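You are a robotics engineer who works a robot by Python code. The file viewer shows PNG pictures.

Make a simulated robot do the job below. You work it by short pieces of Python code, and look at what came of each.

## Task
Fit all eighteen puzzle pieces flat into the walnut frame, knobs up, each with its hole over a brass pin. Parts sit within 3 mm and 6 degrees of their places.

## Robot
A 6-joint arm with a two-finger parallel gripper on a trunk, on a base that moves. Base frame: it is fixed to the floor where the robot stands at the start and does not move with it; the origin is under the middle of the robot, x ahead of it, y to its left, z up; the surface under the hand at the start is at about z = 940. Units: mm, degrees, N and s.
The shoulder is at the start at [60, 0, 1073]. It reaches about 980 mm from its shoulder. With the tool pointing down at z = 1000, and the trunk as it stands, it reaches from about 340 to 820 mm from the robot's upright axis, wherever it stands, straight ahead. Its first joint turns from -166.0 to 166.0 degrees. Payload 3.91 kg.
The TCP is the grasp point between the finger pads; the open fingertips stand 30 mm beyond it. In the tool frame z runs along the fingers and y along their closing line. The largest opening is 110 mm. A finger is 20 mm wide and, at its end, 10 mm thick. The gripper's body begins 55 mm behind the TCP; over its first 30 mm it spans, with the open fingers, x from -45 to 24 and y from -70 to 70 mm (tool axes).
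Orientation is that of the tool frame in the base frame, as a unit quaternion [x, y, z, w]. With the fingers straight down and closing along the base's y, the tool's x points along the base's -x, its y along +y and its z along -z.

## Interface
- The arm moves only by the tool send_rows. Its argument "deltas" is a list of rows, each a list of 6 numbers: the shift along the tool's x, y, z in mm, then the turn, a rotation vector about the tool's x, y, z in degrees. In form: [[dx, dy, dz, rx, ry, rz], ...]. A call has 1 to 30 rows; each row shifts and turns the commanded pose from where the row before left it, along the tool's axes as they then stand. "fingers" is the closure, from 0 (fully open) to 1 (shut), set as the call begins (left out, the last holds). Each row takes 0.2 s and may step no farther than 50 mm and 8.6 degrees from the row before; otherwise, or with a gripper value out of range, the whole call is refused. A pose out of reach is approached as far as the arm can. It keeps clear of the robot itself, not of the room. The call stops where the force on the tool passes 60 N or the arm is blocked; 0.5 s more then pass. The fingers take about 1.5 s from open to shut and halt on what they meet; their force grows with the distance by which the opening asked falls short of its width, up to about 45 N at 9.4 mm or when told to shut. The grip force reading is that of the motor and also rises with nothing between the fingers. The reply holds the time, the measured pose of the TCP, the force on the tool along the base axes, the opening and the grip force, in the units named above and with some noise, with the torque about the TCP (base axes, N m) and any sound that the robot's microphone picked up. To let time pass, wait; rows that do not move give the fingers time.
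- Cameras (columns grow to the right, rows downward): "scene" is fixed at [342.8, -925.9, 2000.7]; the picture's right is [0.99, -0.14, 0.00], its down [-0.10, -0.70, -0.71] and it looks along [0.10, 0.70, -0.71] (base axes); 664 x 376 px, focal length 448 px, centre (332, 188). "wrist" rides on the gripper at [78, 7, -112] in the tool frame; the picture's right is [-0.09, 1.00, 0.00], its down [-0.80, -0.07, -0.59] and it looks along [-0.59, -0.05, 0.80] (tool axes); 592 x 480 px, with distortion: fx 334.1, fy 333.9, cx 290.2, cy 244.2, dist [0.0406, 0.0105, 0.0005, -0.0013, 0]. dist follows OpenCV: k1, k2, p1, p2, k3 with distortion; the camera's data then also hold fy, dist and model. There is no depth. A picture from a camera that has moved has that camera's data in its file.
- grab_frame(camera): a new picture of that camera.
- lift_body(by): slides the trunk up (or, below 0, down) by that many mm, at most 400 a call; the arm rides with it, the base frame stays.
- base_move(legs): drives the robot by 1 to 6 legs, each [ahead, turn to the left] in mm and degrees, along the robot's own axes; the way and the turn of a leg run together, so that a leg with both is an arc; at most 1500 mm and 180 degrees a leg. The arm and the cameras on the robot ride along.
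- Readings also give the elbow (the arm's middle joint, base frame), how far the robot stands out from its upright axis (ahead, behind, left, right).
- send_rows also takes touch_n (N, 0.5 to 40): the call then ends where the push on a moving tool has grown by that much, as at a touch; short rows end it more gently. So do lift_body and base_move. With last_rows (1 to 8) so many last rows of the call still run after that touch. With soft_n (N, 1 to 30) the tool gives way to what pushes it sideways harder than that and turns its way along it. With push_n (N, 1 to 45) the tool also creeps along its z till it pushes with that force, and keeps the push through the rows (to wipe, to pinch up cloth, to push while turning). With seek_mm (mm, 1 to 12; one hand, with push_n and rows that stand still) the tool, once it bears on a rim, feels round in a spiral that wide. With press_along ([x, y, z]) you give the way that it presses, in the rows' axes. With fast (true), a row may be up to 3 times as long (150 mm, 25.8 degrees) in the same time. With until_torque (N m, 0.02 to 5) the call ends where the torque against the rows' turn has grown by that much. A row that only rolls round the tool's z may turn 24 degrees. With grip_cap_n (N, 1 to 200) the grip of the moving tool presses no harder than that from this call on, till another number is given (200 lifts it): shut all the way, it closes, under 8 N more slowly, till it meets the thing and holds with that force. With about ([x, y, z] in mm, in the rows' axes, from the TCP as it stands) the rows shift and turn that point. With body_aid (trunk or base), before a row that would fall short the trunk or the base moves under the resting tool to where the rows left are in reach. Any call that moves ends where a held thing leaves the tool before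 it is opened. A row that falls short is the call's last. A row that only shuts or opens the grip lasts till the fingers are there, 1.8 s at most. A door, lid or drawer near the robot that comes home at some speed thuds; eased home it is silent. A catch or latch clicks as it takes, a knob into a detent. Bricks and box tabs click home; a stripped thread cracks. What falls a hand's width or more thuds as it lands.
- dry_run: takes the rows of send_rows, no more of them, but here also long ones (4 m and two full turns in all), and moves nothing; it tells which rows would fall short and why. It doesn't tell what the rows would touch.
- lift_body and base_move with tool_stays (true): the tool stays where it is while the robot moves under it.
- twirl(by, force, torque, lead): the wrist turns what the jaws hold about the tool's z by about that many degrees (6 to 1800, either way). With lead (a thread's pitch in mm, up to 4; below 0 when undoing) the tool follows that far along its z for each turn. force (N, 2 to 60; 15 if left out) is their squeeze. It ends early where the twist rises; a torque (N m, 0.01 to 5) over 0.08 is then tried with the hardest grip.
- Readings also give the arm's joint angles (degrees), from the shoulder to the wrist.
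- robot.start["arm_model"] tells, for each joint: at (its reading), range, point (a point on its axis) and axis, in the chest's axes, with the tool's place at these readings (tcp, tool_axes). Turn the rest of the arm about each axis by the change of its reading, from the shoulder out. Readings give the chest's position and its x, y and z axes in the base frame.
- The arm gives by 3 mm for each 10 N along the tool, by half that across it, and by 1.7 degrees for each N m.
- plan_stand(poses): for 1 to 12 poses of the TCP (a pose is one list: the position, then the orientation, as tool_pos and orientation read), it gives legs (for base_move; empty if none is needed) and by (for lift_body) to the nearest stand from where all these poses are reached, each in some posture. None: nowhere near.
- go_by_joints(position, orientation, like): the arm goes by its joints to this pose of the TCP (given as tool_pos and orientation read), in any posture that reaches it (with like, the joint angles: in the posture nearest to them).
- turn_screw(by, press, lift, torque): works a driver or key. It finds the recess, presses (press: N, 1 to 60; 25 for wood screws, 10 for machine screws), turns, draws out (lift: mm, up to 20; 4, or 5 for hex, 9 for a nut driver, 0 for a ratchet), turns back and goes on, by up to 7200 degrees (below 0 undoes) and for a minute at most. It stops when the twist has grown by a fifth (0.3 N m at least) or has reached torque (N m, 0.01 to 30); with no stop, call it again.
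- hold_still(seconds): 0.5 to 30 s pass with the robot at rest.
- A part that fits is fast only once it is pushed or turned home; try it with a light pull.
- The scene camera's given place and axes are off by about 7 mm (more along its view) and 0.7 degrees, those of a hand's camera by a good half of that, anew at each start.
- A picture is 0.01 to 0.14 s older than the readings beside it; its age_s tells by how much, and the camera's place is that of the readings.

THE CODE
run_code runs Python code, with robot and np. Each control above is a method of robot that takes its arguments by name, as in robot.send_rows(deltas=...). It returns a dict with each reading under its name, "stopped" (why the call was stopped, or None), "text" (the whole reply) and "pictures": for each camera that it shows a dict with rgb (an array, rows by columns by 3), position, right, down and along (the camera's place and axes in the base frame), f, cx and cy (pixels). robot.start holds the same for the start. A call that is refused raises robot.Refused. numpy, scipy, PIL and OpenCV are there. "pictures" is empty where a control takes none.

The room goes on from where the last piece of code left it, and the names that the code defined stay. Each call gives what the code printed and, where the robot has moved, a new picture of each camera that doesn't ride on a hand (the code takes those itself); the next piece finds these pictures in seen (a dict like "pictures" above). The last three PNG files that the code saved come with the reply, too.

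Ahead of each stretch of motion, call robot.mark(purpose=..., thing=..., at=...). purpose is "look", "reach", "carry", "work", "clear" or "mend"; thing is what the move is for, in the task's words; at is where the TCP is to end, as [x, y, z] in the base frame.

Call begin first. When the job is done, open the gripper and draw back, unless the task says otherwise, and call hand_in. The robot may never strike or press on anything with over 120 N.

Request:
begin()

```text
The code runs in /workdir/runs/start0.
clock: 0.0
tool_pos: [315.5, 291.0, 1227.4]
orientation: [0.0, 1.0, 0.001, -0.001]
force: [-0.2, -0.1, 0.0]
ft_torque: [-0.03, -0.03, 0.03]
grip_width: 110.2
finger_force: 0.0
joint angles: [-48.8, -2.9, 0.0, 105.3, 0.0, 77.5, 48.8]
elbow: [71.0, 13.1, 1474.1]
trunk travel left (down, up): [-498.0, 112.0]
robot x, y, heading: [1.1, -1.4, 0.0]
stands out: [370.0, 260.0, 362.0, 263.0]
chest position: [1.8, 0.1, 1072.6]
chest axes: [[1.0, 0.0, 0.0], [0.0, 1.0, 0.0], [0.0, 0.0, 1.0]]
at 0 s; pictures: scene
```

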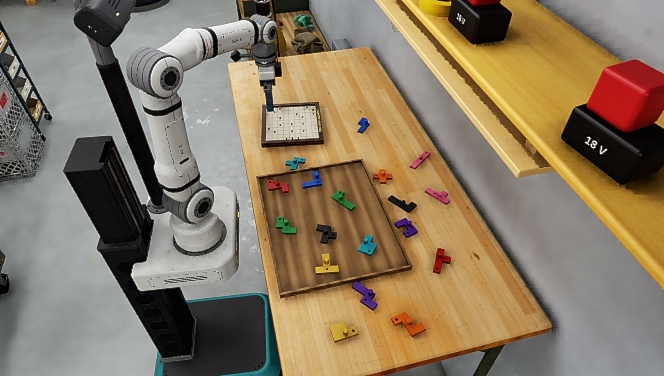

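```python
import cv2, json
from PIL import Image
s=robot.start
for k,v in s.items():
    if k!='pictures': print(k,v)
r=robot.grab_frame(camera='scene'); p=r['pictures']['scene']
print({k:v for k,v in p.items() if k!='rgb'})
Image.fromarray(p['rgb']).resize((1992,1128),Image.LANCZOS).save('scene.png')
r=robot.grab_frame(camera='wrist'); w=r['pictures']['wrist']
print({k:v for k,v in w.items() if k!='rgb'})
Image.fromarray(w['rgb']).resize((1184,960),Image.LANCZOS).save('w.png')
print(r['text'])
```

```text
stopped None
text clock: 0.0
tool_pos: [315.5, 291.0, 1227.4]
orientation: [0.0, 1.0, 0.001, -0.001]
force: [-0.2, -0.1, 0.0]
ft_torque: [-0.03, -0.03, 0.03]
grip_width: 110.2
finger_force: 0.0
joint angles: [-48.8, -2.9, 0.0, 105.3, 0.0, 77.5, 48.8]
elbow: [71.0, 13.1, 1474.1]
trunk travel left (down, up): [-498.0, 112.0]
robot x, y, heading: [1.1, -1.4, 0.0]
stands out: [370.0, 260.0, 362.0, 263.0]
chest position: [1.8, 0.1, 1072.6]
chest axes: [[1.0, 0.0, 0.0], [0.0, 1.0, 0.0], [0.0, 0.0, 1.0]]
clock 0.0
tool_pos [315.5, 291.0, 1227.4]
orientation [0.0, 1.0, 0.001, -0.001]
force [-0.2, -0.1, 0.0]
ft_torque [-0.03, -0.03, 0.03]
grip_width 110.2
finger_force 0.0
joint angles [-48.8, -2.9, 0.0, 105.3, 0.0, 77.5, 48.8]
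elbow [71.0, 13.1, 1474.1]
trunk travel left (down, up) [-498.0, 112.0]
robot x, y, heading [1.1, -1.4, 0.0]
stands out [370.0, 260.0, 362.0, 263.0]
chest position [1.8, 0.1, 1072.6]
chest axes [[1.0, 0.0, 0.0], [0.0, 1.0, 0.0], [0.0, 0.0, 1.0]]
arm_model {'at': [-48.83, -2.85, 0.0, 105.3, 0.0, 77.55, 48.84], 'range': [[-164.0, 164.0], [-84.0, 118.0], [0.0, 0.0], [2.0, 147.0], [-164.0, 164.0], [-115.0, 115.0], [-172.0, 172.0]], 'point': [[60.0, 0.0, -159.8], [60.0, -0.1, 0.2], [56.0, -4.6, 120.0], [71.7, 13.4, 401.5], [153.2, 106.5, 412.9], [314.9, 291.5, 358.7], [314.9, 291.5, 288.7]], 'axis': [[0.0, 0.0, -1.0], [-0.7527, 0.6583, 0.0], [0.0, 0.0, 0.0], [-0.7527, 0.6583, 0.0], [0.6429, 0.735, -0.2155], [-0.7527, 0.6583, 0.0], [0.0001, 0.0001, -1.0]], 'slides': [False, False, False, False, False, False, False], 'tcp': [314.9, 291.5, 153.7], 'tool_axes': [[-1.0, 0.0002, -0.0001], [0.0002, 1.0, 0.0001], [0.0001, 0.0001, -1.0]]}
{'position': array([ 342.8, -925.9, 2000.7]), 'right': array([ 0.9901, -0.1403,  0.    ]), 'down': array([-0.0994, -0.7015, -0.7057]), 'along': array([ 0.099 ,  0.6988, -0.7085]), 'f': 447.5, 'cx': 332.0, 'cy': 188.0, 'age_s': 0.013}
{'position': array([ 236.2,  298.7, 1338.2]), 'right': array([8.800e-02, 9.961e-01, 7.000e-04]), 'down': array([ 0.7998, -0.0712,  0.5961]), 'along': array([ 0.5939, -0.0518, -0.8029]), 'f': 334.1, 'cx': 290.2, 'cy': 244.2, 'fy': 333.9, 'dist': array([ 0.0406,  0.0105,  0.0005, -0.0013,  0.    ]), 'model': 'radial', 'age_s': 0.022}
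taken
at 0 s; pictures: scene.png, w.png
```

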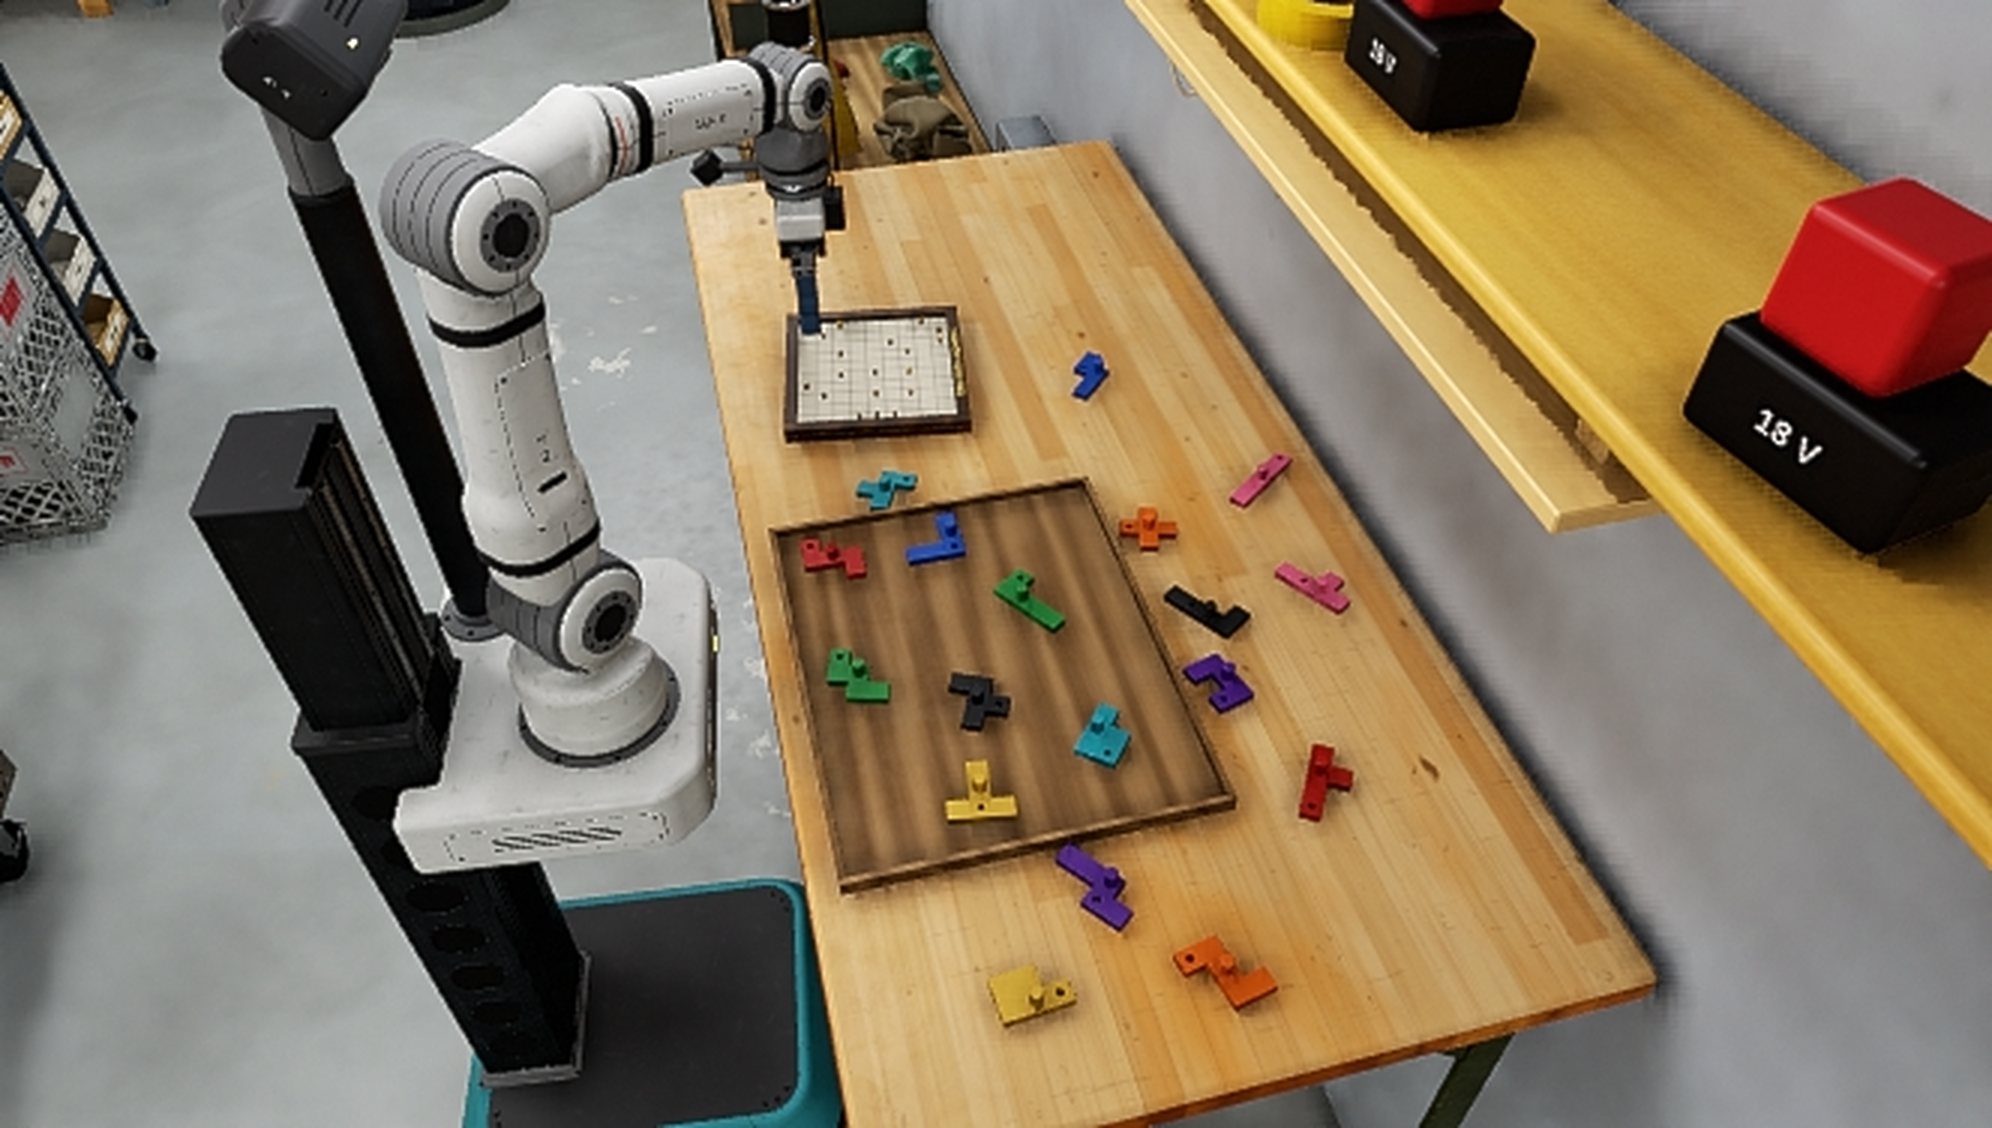

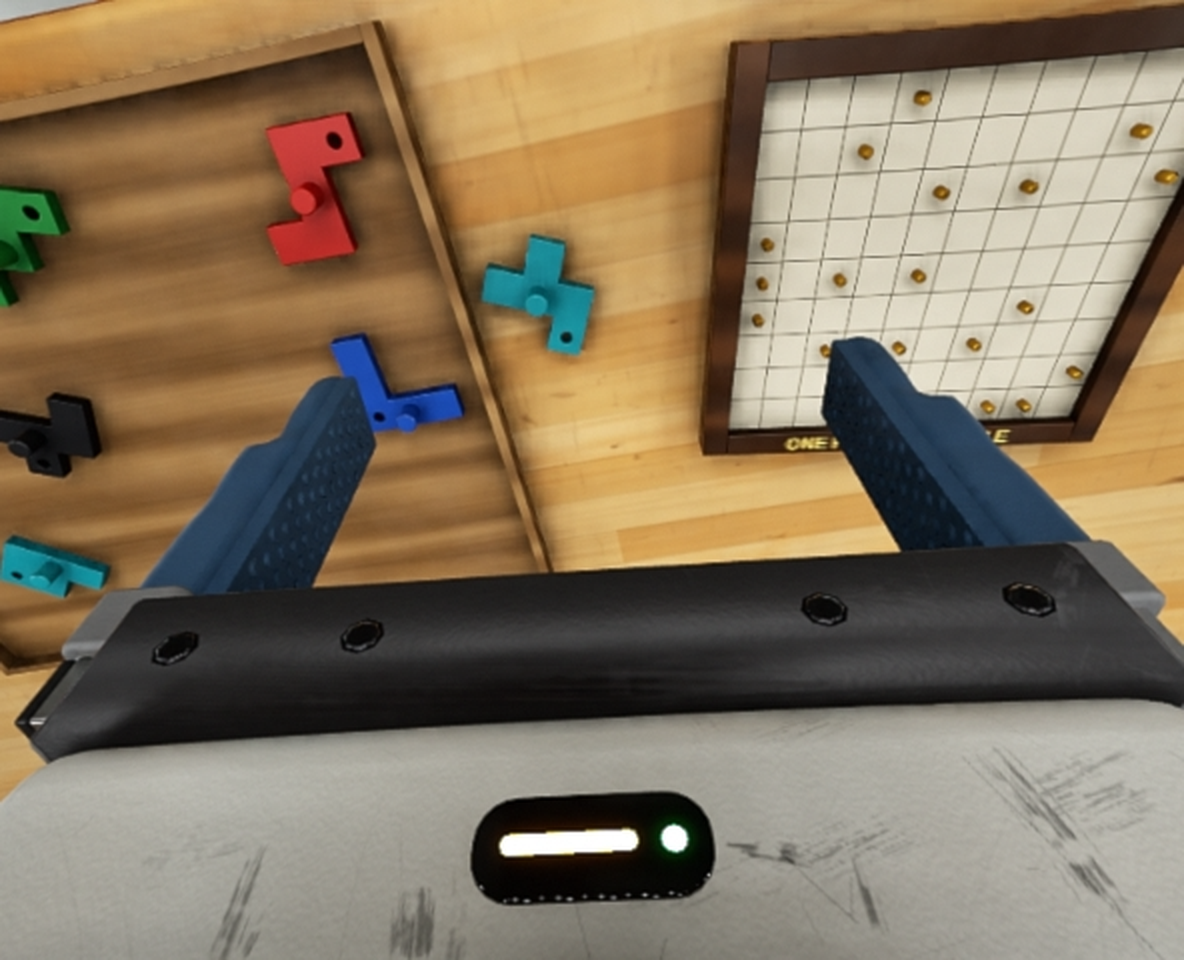

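```python
from scipy.spatial.transform import Rotation as Rot
import pickle, time
def grab(cam,n=6):
    acc=None
    for i in range(n):
        p=robot.grab_frame(camera=cam)['pictures'][cam]
        a=p['rgb'].astype(np.float32)
        acc=a if acc is None else acc+a
    p=dict(p); p['rgb']=acc/n
    return p
def project(p,P):
    P=np.asarray(P,float); d=P-p['position']
    x=d@p['right']; y=d@p['down']; z=d@p['along']
    x=x/z;y=y/z
    if 'dist' in p:
        k1,k2,p1,p2,k3=p['dist']; r2=x*x+y*y
        rad=1+k1*r2+k2*r2*r2+k3*r2**3
        x,y=x*rad+2*p1*x*y+p2*(r2+2*x*x), y*rad+p1*(r2+2*y*y)+2*p2*x*y
    return np.stack([p['cx']+p['f']*x,p['cy']+p.get('fy',p['f'])*y],-1)
def ray(p,uv):
    uv=np.asarray(uv,float); sh=uv.shape
    K=np.array([[p['f'],0,p['cx']],[0,p.get('fy',p['f']),p['cy']],[0,0,1]])
    n=cv2.undistortPoints(uv.reshape(-1,1,2),K,np.array(p.get('dist',np.zeros(5)))).reshape(sh)
    return n[...,:1]*p['right']+n[...,1:]*p['down']+p['along']
def back(p,uv,z):
    d=ray(p,uv); t=(z-p['position'][2])/d[...,2]
    return p['position']+d*t[...,None]
def rect(p,x0,x1,y0,y1,z,s=2,interp=cv2.INTER_CUBIC):
    # top view: columns = +x, rows = -y
    xs=np.arange(x0,x1,1/s); ys=np.arange(y1,y0,-1/s)
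    X,Y=np.meshgrid(xs,ys)
    uv=project(p,np.stack([X,Y,np.full_like(X,z)],-1)).astype(np.float32)
    return cv2.remap(p['rgb'].astype(np.float32),uv[...,0],uv[...,1],interp)
def save(a,name,scale=1):
    a=np.clip(a,0,255).astype(np.uint8)
    im=Image.fromarray(a)
    if scale!=1: im=im.resize((int(im.width*scale),int(im.height*scale)),Image.LANCZOS)
    im.save(name)
t=time.time()
S0=grab('scene',16); W0=grab('wrist',12)
print(time.time()-t)
save(rect(S0,250,900,-350,650,948,1.8),'a.png')
save(rect(W0,230,650,0,650,945,2.5),'b.png')
print(robot.grab_frame(camera='wrist').keys())
```

```text
8.653792381286621
dict_keys(['stopped', 'text', 'taken', 'pictures'])
at 0 s; pictures: a.png, b.png
```

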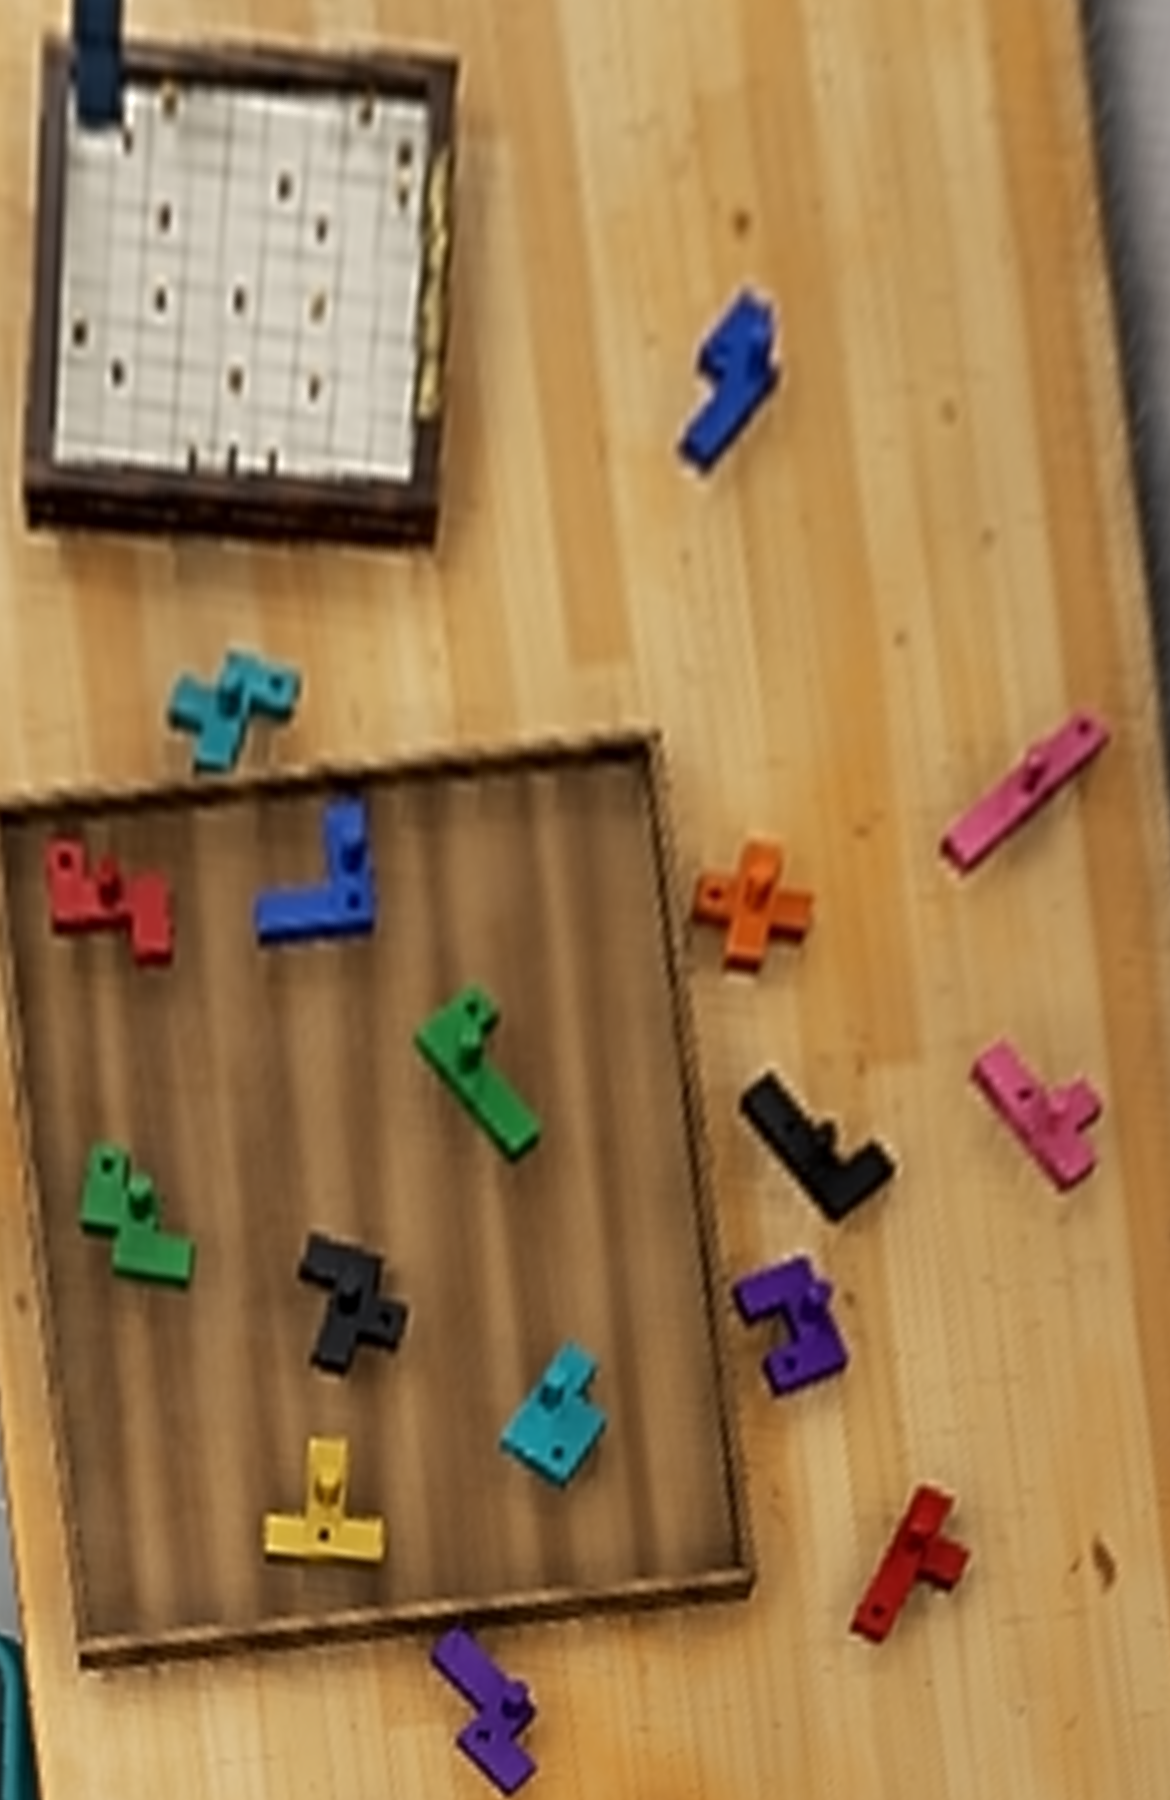

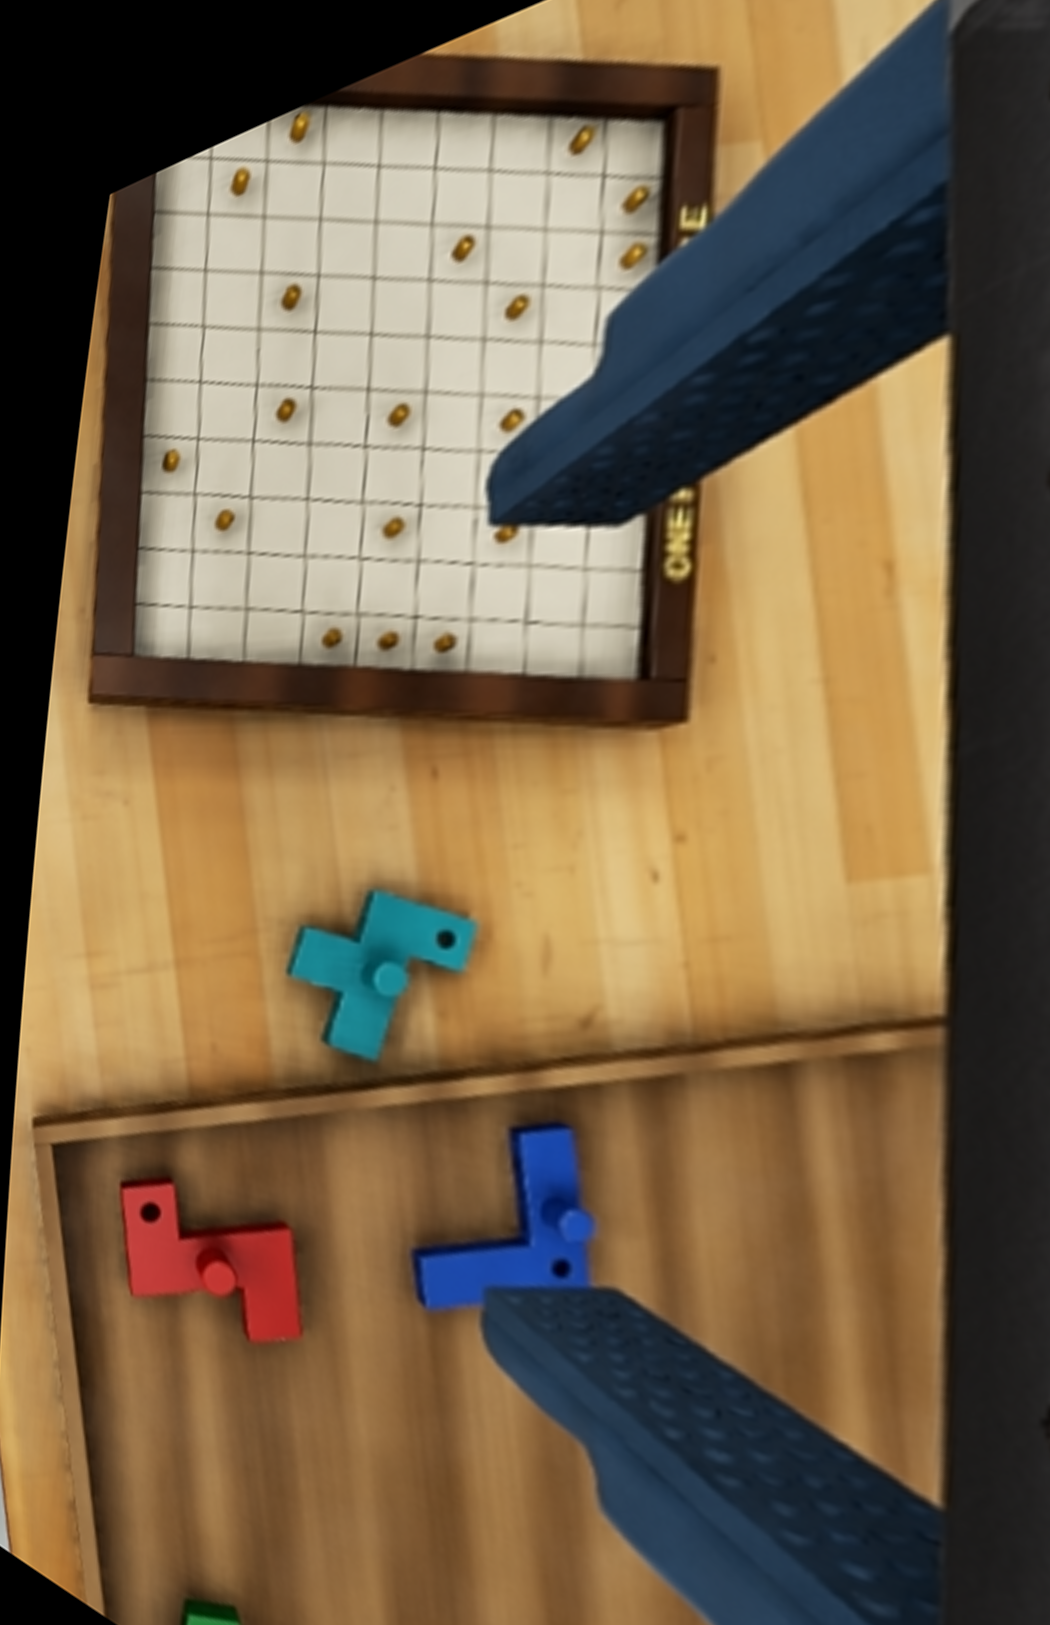

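```python
px={'Nb':(1091,375),'Fc':(886,488),'I':(1260,478),'X':(1147,527),'Zr':(833,556),'V':(940,543),'Lg':(1028,600),'Yp':(1312,586),'Lk':(1207,610),'W':(857,677),'Fk':(979,700),'U':(1220,682),'Pc':(1102,735),'T':(981,793),'Yr':(1324,781),'Np':(1095,885),'Py':(1030,994),'Zo':(1226,972)}
c0={k:back(S0,np.array(v)/3-1/3,948) for k,v in px.items()}
tiles=[]
for k,c in c0.items():
    a=rect(S0,round(c[0])-65,round(c[0])+65,round(c[1])-65,round(c[1])+65,948,3)
    if k in('Lk','Fk','Nb','U'): a=255*(np.clip(a,0,255)/255)**0.55
    a=np.ascontiguousarray(a[:390,:390]); cv2.putText(a,k,(5,25),0,0.9,(255,255,255),2); tiles.append(a)
    print(k,c.round(0))
save(np.vstack([np.hstack(tiles[i*3:i*3+3]) for i in range(3)]),'a.png')
save(np.vstack([np.hstack(tiles[9+i*3:9+i*3+3]) for i in range(3)]),'b.png')
```

```text
Nb [658. 438. 948.]
Fc [379. 257. 948.]
I [818. 213. 948.]
X [668. 149. 948.]
Zr [311. 152. 948.]
V [431. 156. 948.]
Lg [516.  55. 948.]
Yp [825.  32. 948.]
Lk [703.  13. 948.]
W [326. -27. 948.]
Fk [445. -75. 948.]
U [691. -86. 948.]
Pc [ 559. -136.  948.]
T [ 432. -187.  948.]
Yr [ 758. -219.  948.]
Np [ 520. -300.  948.]
Py [ 446. -395.  948.]
Zo [ 614. -398.  948.]
at 0 s; pictures: a.png, b.png
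```

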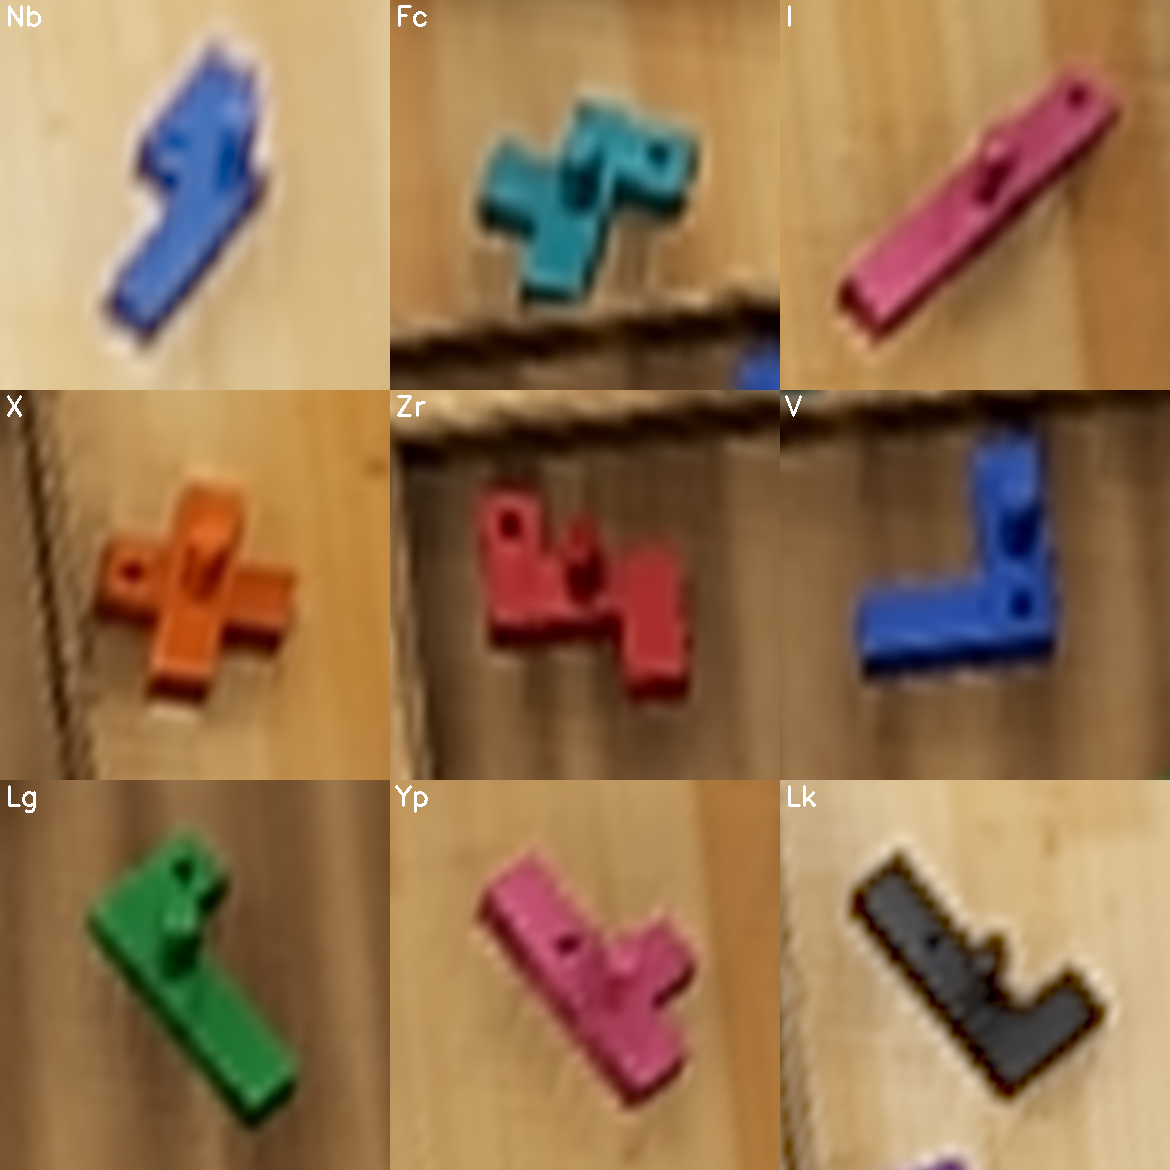

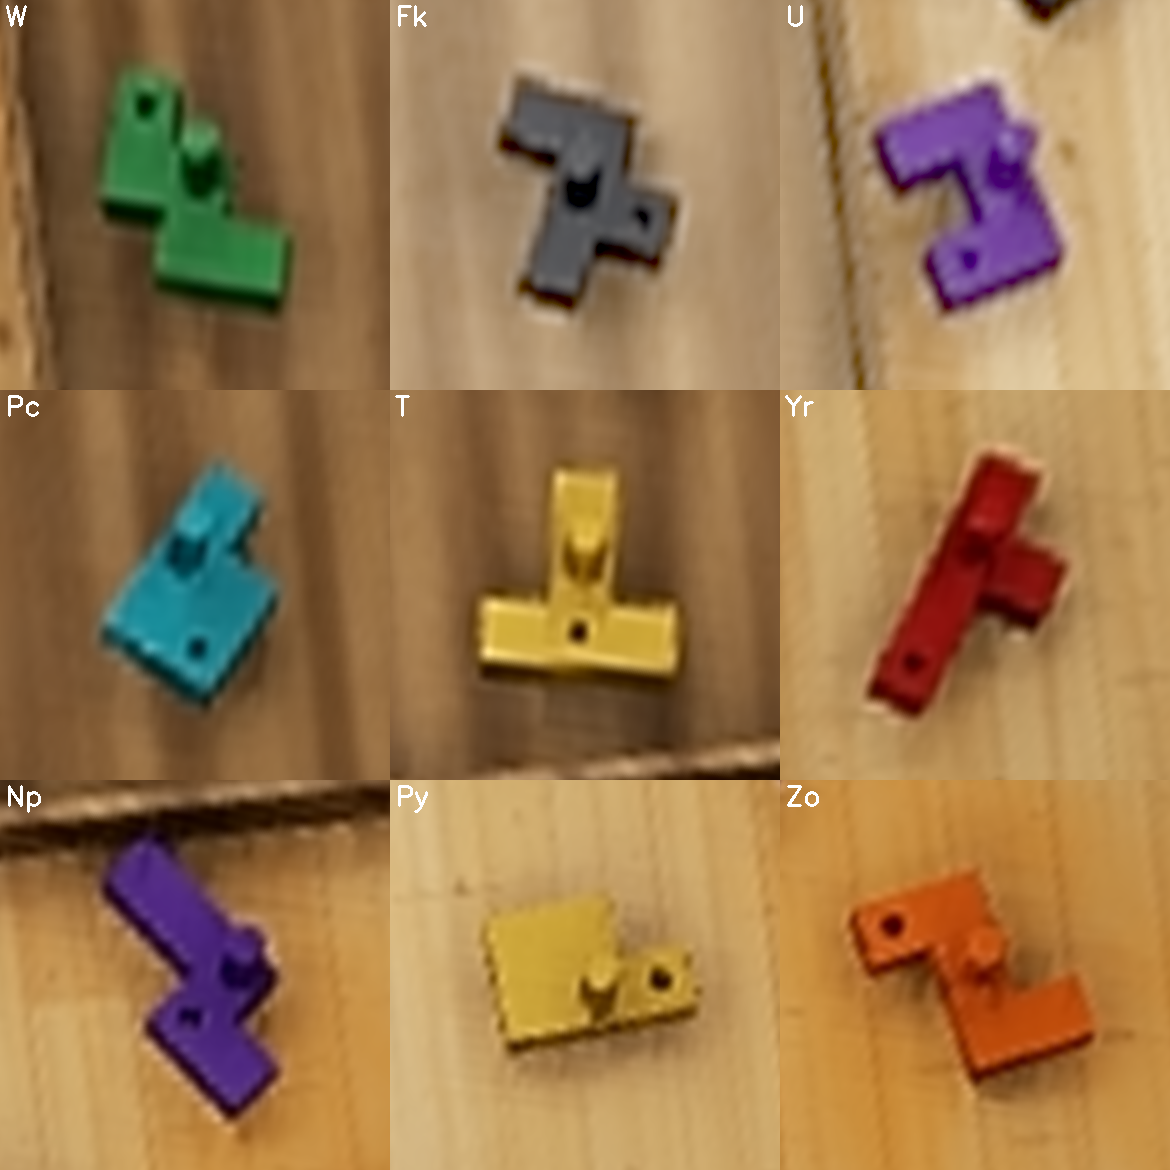

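```python
# cells relative to the knob cell; first = hole
PC={'Nb':(53,[(0,1),(0,0),(-1,0),(-2,0),(1,1)]),
'Np':(-48,[(0,-1),(0,0),(-1,0),(-2,0),(1,-1)]),
'Fc':(-17,[(1,1),(0,0),(-1,0),(0,-1),(0,1)]),
'Fk':(-17,[(1,0),(0,0),(0,-1),(0,1),(-1,1)]),
'I':(42,[(2,0),(0,0),(1,0),(-1,0),(-2,0)]),
'X':(-10,[(-1,0),(0,0),(1,0),(0,1),(0,-1)]),
'Zr':(4,[(-1,1),(0,0),(-1,0),(1,0),(1,-1)]),
'Zo':(20,[(-1,1),(0,0),(0,1),(0,-1),(1,-1)]),
'V':(4,[(0,-1),(0,0),(0,1),(-1,-1),(-2,-1)]),
'Lg':(-50,[(-1,1),(0,0),(1,0),(2,0),(-1,0)]),
'Lk':(-50,[(-1,0),(0,0),(-2,0),(1,0),(1,1)]),
'Yp':(-52,[(-1,0),(0,0),(-2,0),(1,0),(0,1)]),
'Yr':(62,[(-2,0),(0,0),(-1,0),(1,0),(0,-1)]),
'W':(-7,[(-1,1),(0,0),(-1,0),(0,-1),(1,-1)]),
'U':(23,[(-1,-1),(0,0),(0,1),(0,-1),(-1,1)]),
'Pc':(55,[(-1,-1),(0,0),(1,0),(-1,0),(0,-1)]),
'Py':(12,[(1,0),(0,0),(-1,0),(0,1),(-1,1)]),
'T':(-2,[(0,-1),(0,0),(0,1),(-1,-1),(1,-1)])}
PINS={(3,0),(4,0),(5,0),(1,2),(4,2),(6,2),(0,3),(2,4),(4,4),(6,4),(2,6),(6,6),(5,7),(8,7),(1,8),(8,8),(2,9),(7,9)}
def rotc(c,k):
    x,y=c
    for _ in range(k%4): x,y=-y,x
    return (x,y)
def solve(free=()):
    pl=[]
    for n,(th,cells) in PC.items():
        for k in range(4):
            rc=[rotc(c,k) for c in cells]
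            for i in range(9):
                for j in range(10):
                    cc=[(x+i,y+j) for x,y in rc]
                    if not all(0<=x<9 and 0<=y<10 for x,y in cc): continue
                    if sum(c in PINS for c in cc)!=1: continue
                    if n in free:
                        if cc[1] in PINS: continue
                    elif cc[0] not in PINS: continue
                    pl.append((n,k,(i,j),cc))
    Y={q:[p[0]]+p[3] for q,p in enumerate(pl)}
    X={c:set() for c in list(PC)+[(i,j) for i in range(9) for j in range(10)]}
    for q,l in Y.items():
        for c in l: X[c].add(q)
    sols=[]
    def rec(sol):
        if not X: sols.append([pl[q] for q in sol]); return
        c=min(X,key=lambda c:len(X[c]))
        for r in list(X[c]):
            cols=[]
            for j in Y[r]:
                for i in X[j]:
                    for k in Y[i]:
                        if k!=j: X[k].remove(i)
                cols.append(X.pop(j))
            rec(sol+[r])
            for j in reversed(Y[r]):
                X[j]=cols.pop()
                for i in X[j]:
                    for k in Y[i]:
                        if k!=j: X[k].add(i)
    rec([])
    return sols
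sols=solve(); print(len(sols), len(solve(('Nb',))))
for s_ in sols:
    g={c:p[0] for p in s_ for c in p[3]}
    for j in range(9,-1,-1): print(' '.join((g[(i,j)]+('*' if (i,j) in PINS else '')).ljust(3) for i in range(9)))
    for p in s_: print(p[0],p[1]*90,p[2],'turn',(p[1]*90-2-PC[p[0]][0]+180)%360-180)
```

```text
1 1
Lk  Lk  Lk* Lk  Pc  Yp  Yp  Yp* Yp 
Lk  X*  U   U   Pc  Pc  Yp  Lg  Lg*
X   X   X   U   Pc  Pc* T   Lg  I* 
Yr  X   U*  U   T   T   T*  Lg  I  
Yr  Yr  Nb  Nb  Nb  Fk  T   Lg  I  
Yr  Nb  Nb* Fc  Fk* Fk  Zo* Zo  I  
Yr* Np  Fc  Fc  Fc  Fk  Fk  Zo  I  
Np  Np* W   W   Fc* V   Zr* Zo  Zo 
Np  Py  Py  W   W   V   Zr  Zr  Zr 
Np  Py  Py  Py* W*  V*  V   V   Zr 
Lk 180 (1, 9) turn -132
Pc 90 (4, 8) turn 33
Yp 180 (6, 9) turn -130
Zr 0 (7, 1) turn -6
V 270 (6, 0) turn -96
Zo 0 (7, 3) turn -22
I 90 (8, 5) turn 46
Lg 270 (7, 7) turn -42
T 90 (5, 6) turn 90
Fk 180 (5, 4) turn -165
W 180 (3, 1) turn -175
Fc 270 (3, 3) turn -75
Nb 180 (2, 5) turn 125
Yr 90 (0, 5) turn 26
Np 90 (0, 2) turn 136
X 270 (1, 7) turn -82
Py 0 (2, 0) turn -14
U 0 (3, 7) turn -25
at 0 s; pictures: none, as the robot has not moved
```

```python
SOL={p[0]:p for p in sols[0]}
for i in range(4):
    p=robot.grab_frame(camera='wrist')['pictures']['wrist']; print(p['position'],p['right'],p['down'],p['along'])
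def Rdown(psi): return Rot.from_euler('z',psi,degrees=True)*Rot.from_quat([0,1,0,0])
def pose(P,psi): return [float(v) for v in P]+[float(v) for v in Rdown(psi).as_quat()]
for k,c in c0.items():
    r=robot.plan_stand(poses=[pose([c[0],c[1],985],0),pose([c[0],c[1],1040],0)])
    print(k,r['text'].replace('\n',' | '))
r=robot.plan_stand(poses=[pose([c0[k][0],c0[k][1],z],0) for k in('I','Yp','W','Zr') for z in (985,1040)]+[pose([298,440,990],0),pose([330,600,990],0)])
print(r['text'])
save(W0['rgb'][0:240,340:592],'a.png',5)
save(W0['rgb'][40:230,120:310],'b.png',6)
```

```text
[ 236.2  298.7 1338.2] [8.800e-02 9.961e-01 7.000e-04] [ 0.7998 -0.0712  0.5961] [ 0.5939 -0.0518 -0.8029]
[ 236.2  298.7 1338.2] [8.800e-02 9.961e-01 7.000e-04] [ 0.7998 -0.0712  0.5961] [ 0.5939 -0.0518 -0.8029]
[ 236.2  298.7 1338.2] [8.800e-02 9.961e-01 7.000e-04] [ 0.7998 -0.0712  0.5961] [ 0.5939 -0.0518 -0.8029]
[ 236.2  298.7 1338.2] [8.800e-02 9.961e-01 7.000e-04] [ 0.7998 -0.0712  0.5961] [ 0.5939 -0.0518 -0.8029]
Nb legs: [[0.0, 45.0], [212.1, 0.0], [0.0, -45.0]] | by: -100.0
Fc legs: [] | by: 0.0
I legs: [[0.0, 18.4], [237.2, 0.0], [0.0, -18.4]] | by: -100.0
X legs: [[75.0, 0.0]] | by: -100.0
Zr legs: [] | by: 0.0
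V legs: [] | by: 0.0
Lg legs: [] | by: 0.0
Yp legs: [[225.0, 0.0]] | by: -100.0
Lk legs: [[75.0, 0.0]] | by: -100.0
W legs: [] | by: -100.0
Fk legs: [] | by: 0.0
U legs: [[0.0, -45.0], [106.1, 0.0], [0.0, 45.0]] | by: -100.0
Pc legs: [] | by: 0.0
T legs: [] | by: 0.0
Yr legs: [[0.0, -45.0], [212.1, 0.0], [0.0, 45.0]] | by: -100.0
Np legs: [] | by: 0.0
Py legs: [] | by: 0.0
Zo legs: [[0.0, -90.0], [150.0, 0.0], [0.0, 90.0]] | by: 100.0
legs: [[0.0, 18.4], [237.2, 0.0], [0.0, -3.4]]
by: -200.0
at 0 s; pictures: scene, a.png, b.png
```

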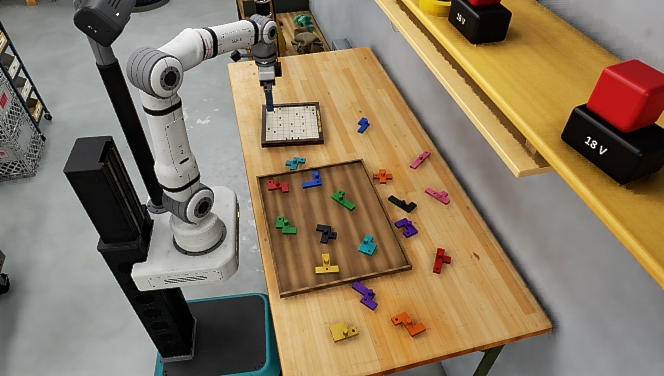

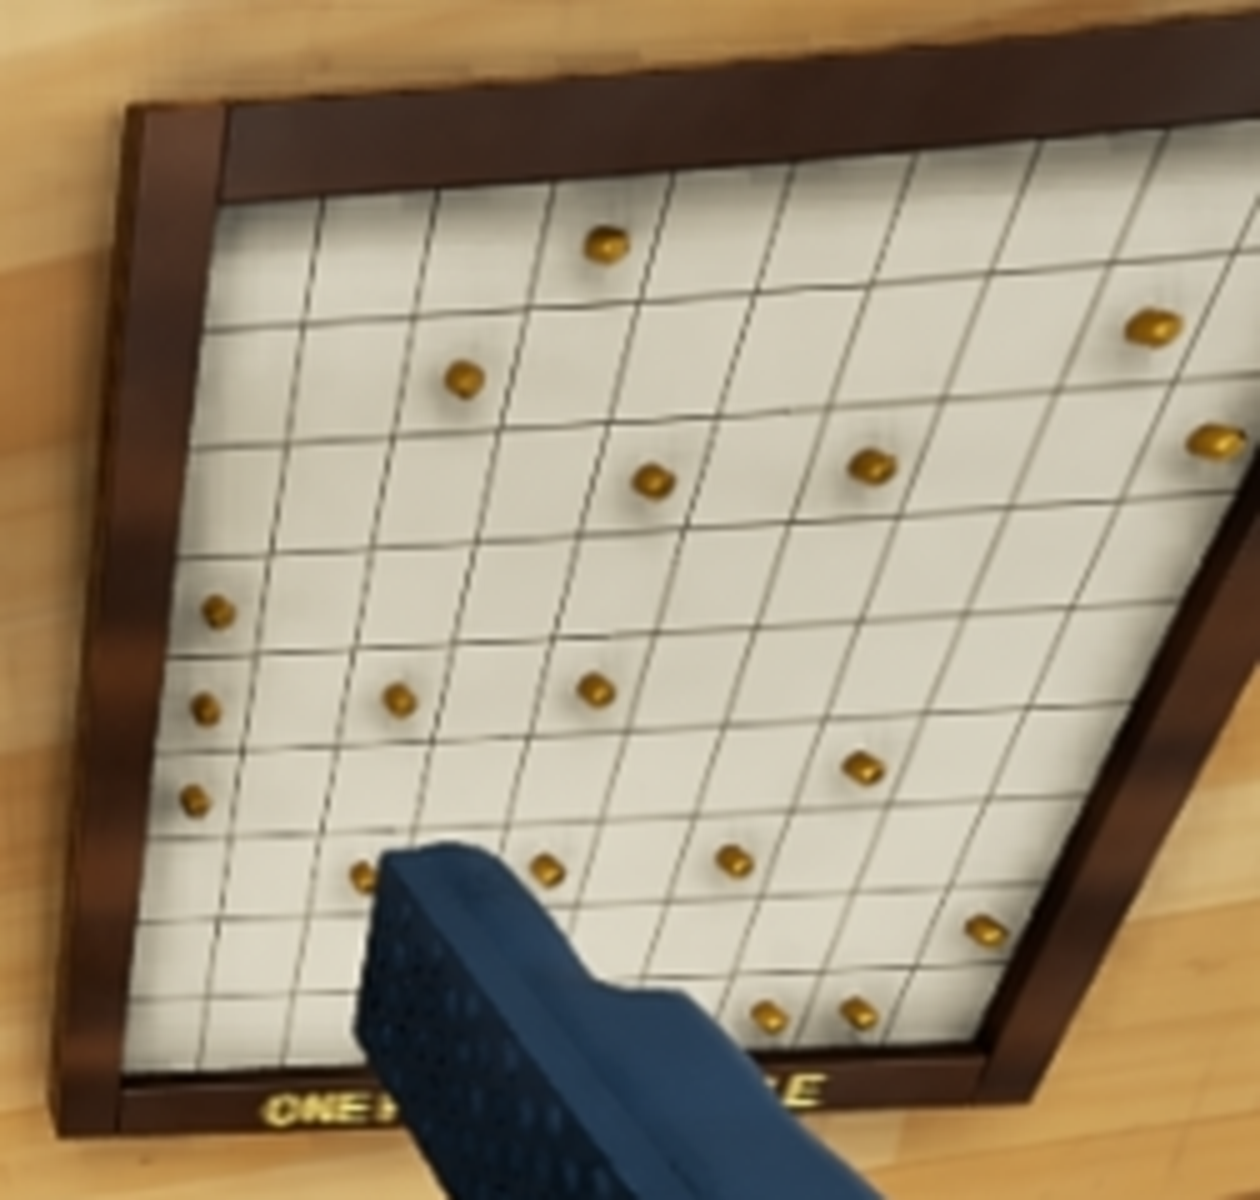

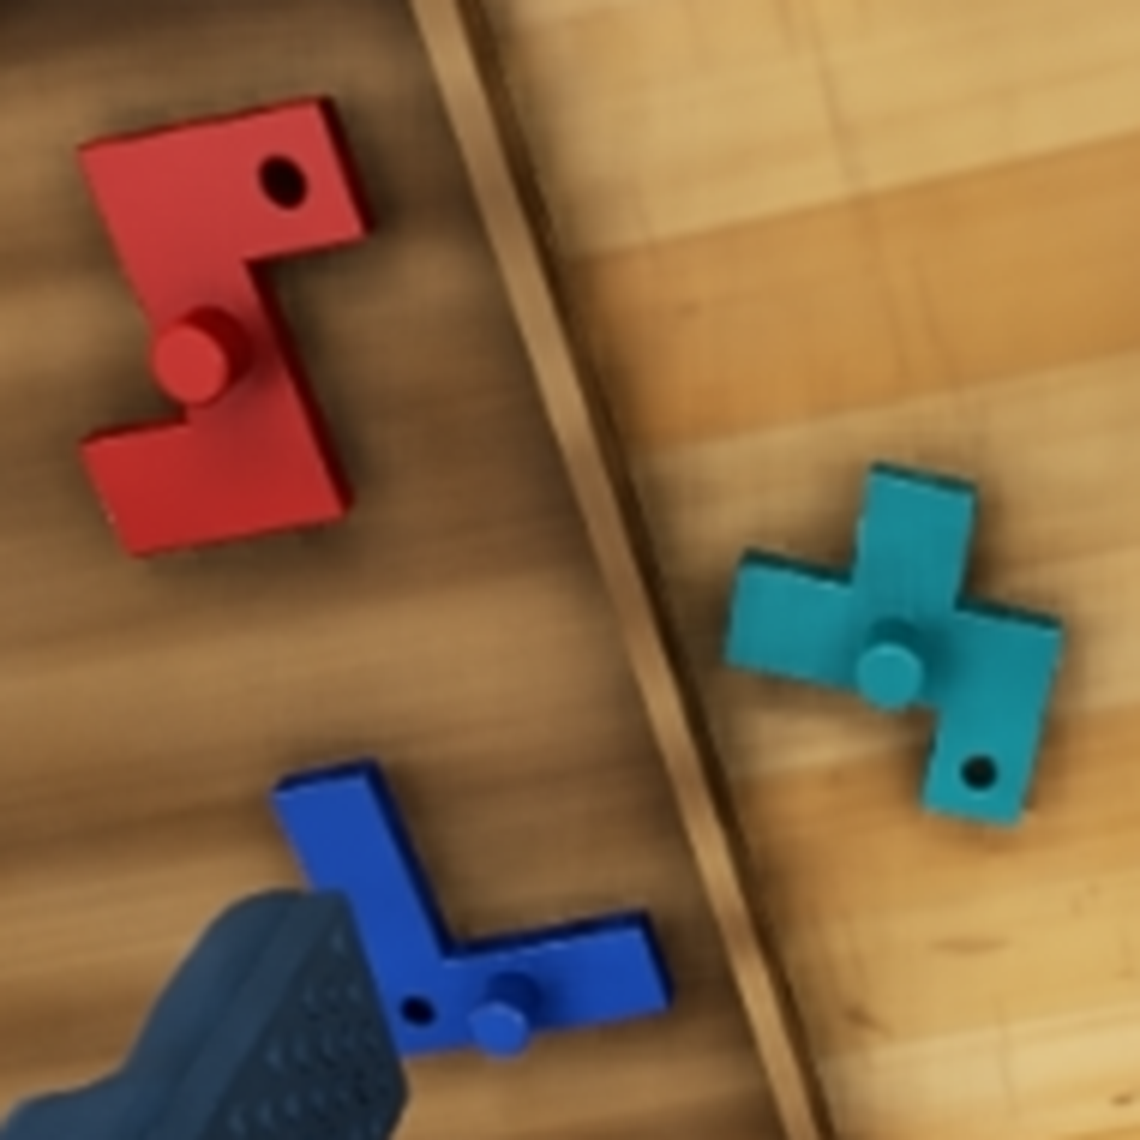

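```python
def rel_row(P0,R0,P1,R1):
    return list(map(float,np.r_[R0.inv().apply(np.array(P1)-np.array(P0)),(R0.inv()*R1).as_rotvec(degrees=True)]))
P0=np.array([314.9,291.5,1226.5]); R0=Rdown(0)
for k in ('Nb','I','Yp','Yr','Zo','U','X','W','Zr'):
    c=c0[k]
    A=[c[0],c[1],1040];B=[c[0],c[1],985]
    r=robot.dry_run(deltas=[rel_row(P0,R0,A,R0),rel_row(A,R0,B,R0)])
    print(k,round(np.hypot(c[0]-60,c[1])),r['text'].replace('\n',' | '))
# table edge, base front
for uv,z in (((684,192),940),((845,1120),940),((1655,985),940),((1108,143),940),((800,885),300),((800,885),250),((715,570),900),((715,810),900)):
    print(uv,back(S0,np.array(uv)/3,z).round())
```

```text
Nb 741 every row is in reach
I 788 would fall short: row 1, 2 (row 1: the arm is stretched; short by 41.0 mm and 0.0 degrees; no clear posture reaches the last pose from here; it does with the base 100.0 mm ahead and 0.0 to the left; it does with the tool turned by [21.0, -21.0, 0.0] degrees about the base axes; with body_aid the robot looks for a place from which the rows are in reach)
Yp 766 would fall short: row 1, 2 (row 1: the arm is stretched; short by 13.0 mm and 0.0 degrees; another posture of the arm reaches the last pose; with body_aid the robot looks for a place from which the rows are in reach)
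Yr 732 every row is in reach
Zo 683 every row is in reach
U 637 every row is in reach
X 626 every row is in reach
W 267 every row is in reach
Zr 293 every row is in reach
(684, 192) [129. 988. 940.]
(845, 1120) [ 286. -476.  940.]
(1655, 985) [ 975. -458.  940.]
(1108, 143) [ 806. 1049.  940.]
(800, 885) [208. 143. 300.]
(800, 885) [204. 175. 250.]
(715, 570) [175. 195. 900.]
(715, 810) [ 177. -138.  900.]
at 0 s; pictures: scene
```

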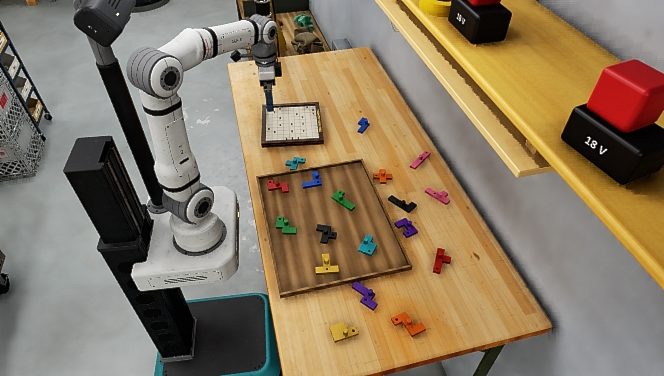

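```python
from scipy.optimize import least_squares
from scipy.ndimage import map_coordinates, gaussian_filter1d
Rt0=Rot.from_matrix(np.array(robot.start['arm_model']['tool_axes']).T)
def camR(p): return Rot.from_matrix(np.stack([p['right'],p['down'],p['along']],1))
MR=Rt0.inv()*camR(W0)
MT=Rt0.inv().apply(W0['position']-np.array([314.6,291.5,1226.5])); print(MT)
def toolpose(p):
    R=camR(p)*MR.inv(); return p['position']-R.apply(MT),R
CAL=np.zeros(6)
def cal(p,c=None):
    c=CAL if c is None else c
    P,R=toolpose(p); q=dict(p)
    q['position']=P+R.apply(MT+c[:3]); M=(R*Rot.from_rotvec(c[3:6],degrees=True)*MR).as_matrix()
    q['right'],q['down'],q['along']=M.T
    return q
def Rz(a):
    a=np.radians(a); return np.array([[np.cos(a),-np.sin(a),0],[np.sin(a),np.cos(a),0],[0,0,1]])
CELL=22.0
def b2w(B,g,cell=None,h=0):   # g in cell-index coordinates (centre of cell (i,j) = (i,j))
    cell=CELL if cell is None else cell
    g=np.asarray(g,float); L=np.concatenate([(g-[4,4.5])*cell,np.zeros(g.shape[:-1]+(1,))+h],-1)
    return L@Rz(B[3]).T+B[:3]
def samp(img,uv,order=1):
    if img.ndim==2: return map_coordinates(img,[uv[...,1],uv[...,0]],order=order,mode='nearest')
    return np.stack([map_coordinates(img[...,c],[uv[...,1],uv[...,0]],order=order,mode='nearest') for c in range(3)],-1)
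def grid_obs(q,B,cell=None,rng=3.5):
    img=q['rgb']; H,Wd=img.shape[:2]; out=[]
    segs=[((i+.5,j+o),(0,1)) for i in range(8) for j in range(10) for o in(-.2,.2)]+[((i+o,j+.5),(1,0)) for i in range(9) for j in range(9) for o in(-.2,.2)]
    ts=np.linspace(-.17,.17,13); ss=np.arange(-rng-2.5,rng+2.51,.25)
    for g,d in segs:
        G=np.array(g)+ts[:,None]*np.array(d); Pw=b2w(B,G,cell)
        if ((Pw-q['position'])@q['along']).min()<30: continue
        uv=project(q,Pw)
        if uv.min()<7 or uv[:,0].max()>Wd-8 or uv[:,1].max()>H-8: continue
        t=uv[-1]-uv[0]; t/=np.linalg.norm(t); n=np.array([-t[1],t[0]])
        c=samp(img,uv[:,None]+ss[None,:,None]*n)
        m=c.mean(0); y=m@[.3,.59,.11]
        k=10+np.argmin(y[10:-10]); cc=c[:,k-10:k+11]
        e=cc[:,[0,1,-2,-1]]
        if e.min()<85 or ((e.max(-1)-e.min(-1))/e.max(-1)).max()>.25: continue
        yy=y[k-10:k+11]
        if abs(yy[0]-yy[-1])>22: continue
        dd=np.linspace(yy[:3].mean(),yy[-3:].mean(),21)-yy
        if dd.max()<12: continue
        w_=np.clip(dd-.25*dd.max(),0,None); s=(w_*ss[k-10:k+11]).sum()/w_.sum()
        out.append(np.r_[g,uv[6]+s*n,n])
    return np.array(out).reshape(-1,6)
def grid_res(q,B,o,cell=None): return ((project(q,b2w(B,o[:,:2],cell))-o[:,2:4])*o[:,4:6]).sum(1)
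B=np.array([230+399/2.5,650-391/2.5,945,-2.3]); cell=22.45; c=np.zeros(6)
for it in range(3):
    o=grid_obs(cal(W0,c),B,cell)
    f=lambda x:grid_res(cal(W0,np.r_[0,0,0,x[4:6],0]),np.r_[x[:2],945,x[2]],o,x[3])
    r=least_squares(f,np.r_[B[:2],B[3],cell,c[3:5]],loss='soft_l1',f_scale=.2); x=r.x
    B=np.r_[x[:2],945,x[2]];cell=x[3];c[3:5]=x[4:6]; print(len(o),x.round(3),np.std(r.fun))
CAL=c.copy()
# fingertips
a=W0['rgb']; save(np.hstack([a[170:250,140:210],a[155:235,395:465]]),'a.png',10)
```

```text
[  78.39026919    7.19549133 -111.70711974]
268 [ 3.87941e+02  4.94036e+02 -2.66600e+00  2.24640e+01 -6.30000e-02
  9.90000e-02] 0.11845400297783525
272 [ 3.88021e+02  4.93962e+02 -2.66000e+00  2.24610e+01 -5.20000e-02
  8.60000e-02] 0.1208250067902428
272 [ 3.88021e+02  4.93963e+02 -2.66000e+00  2.24610e+01 -5.20000e-02
  8.60000e-02] 0.12086902987302377
at 0 s; pictures: a.png
```

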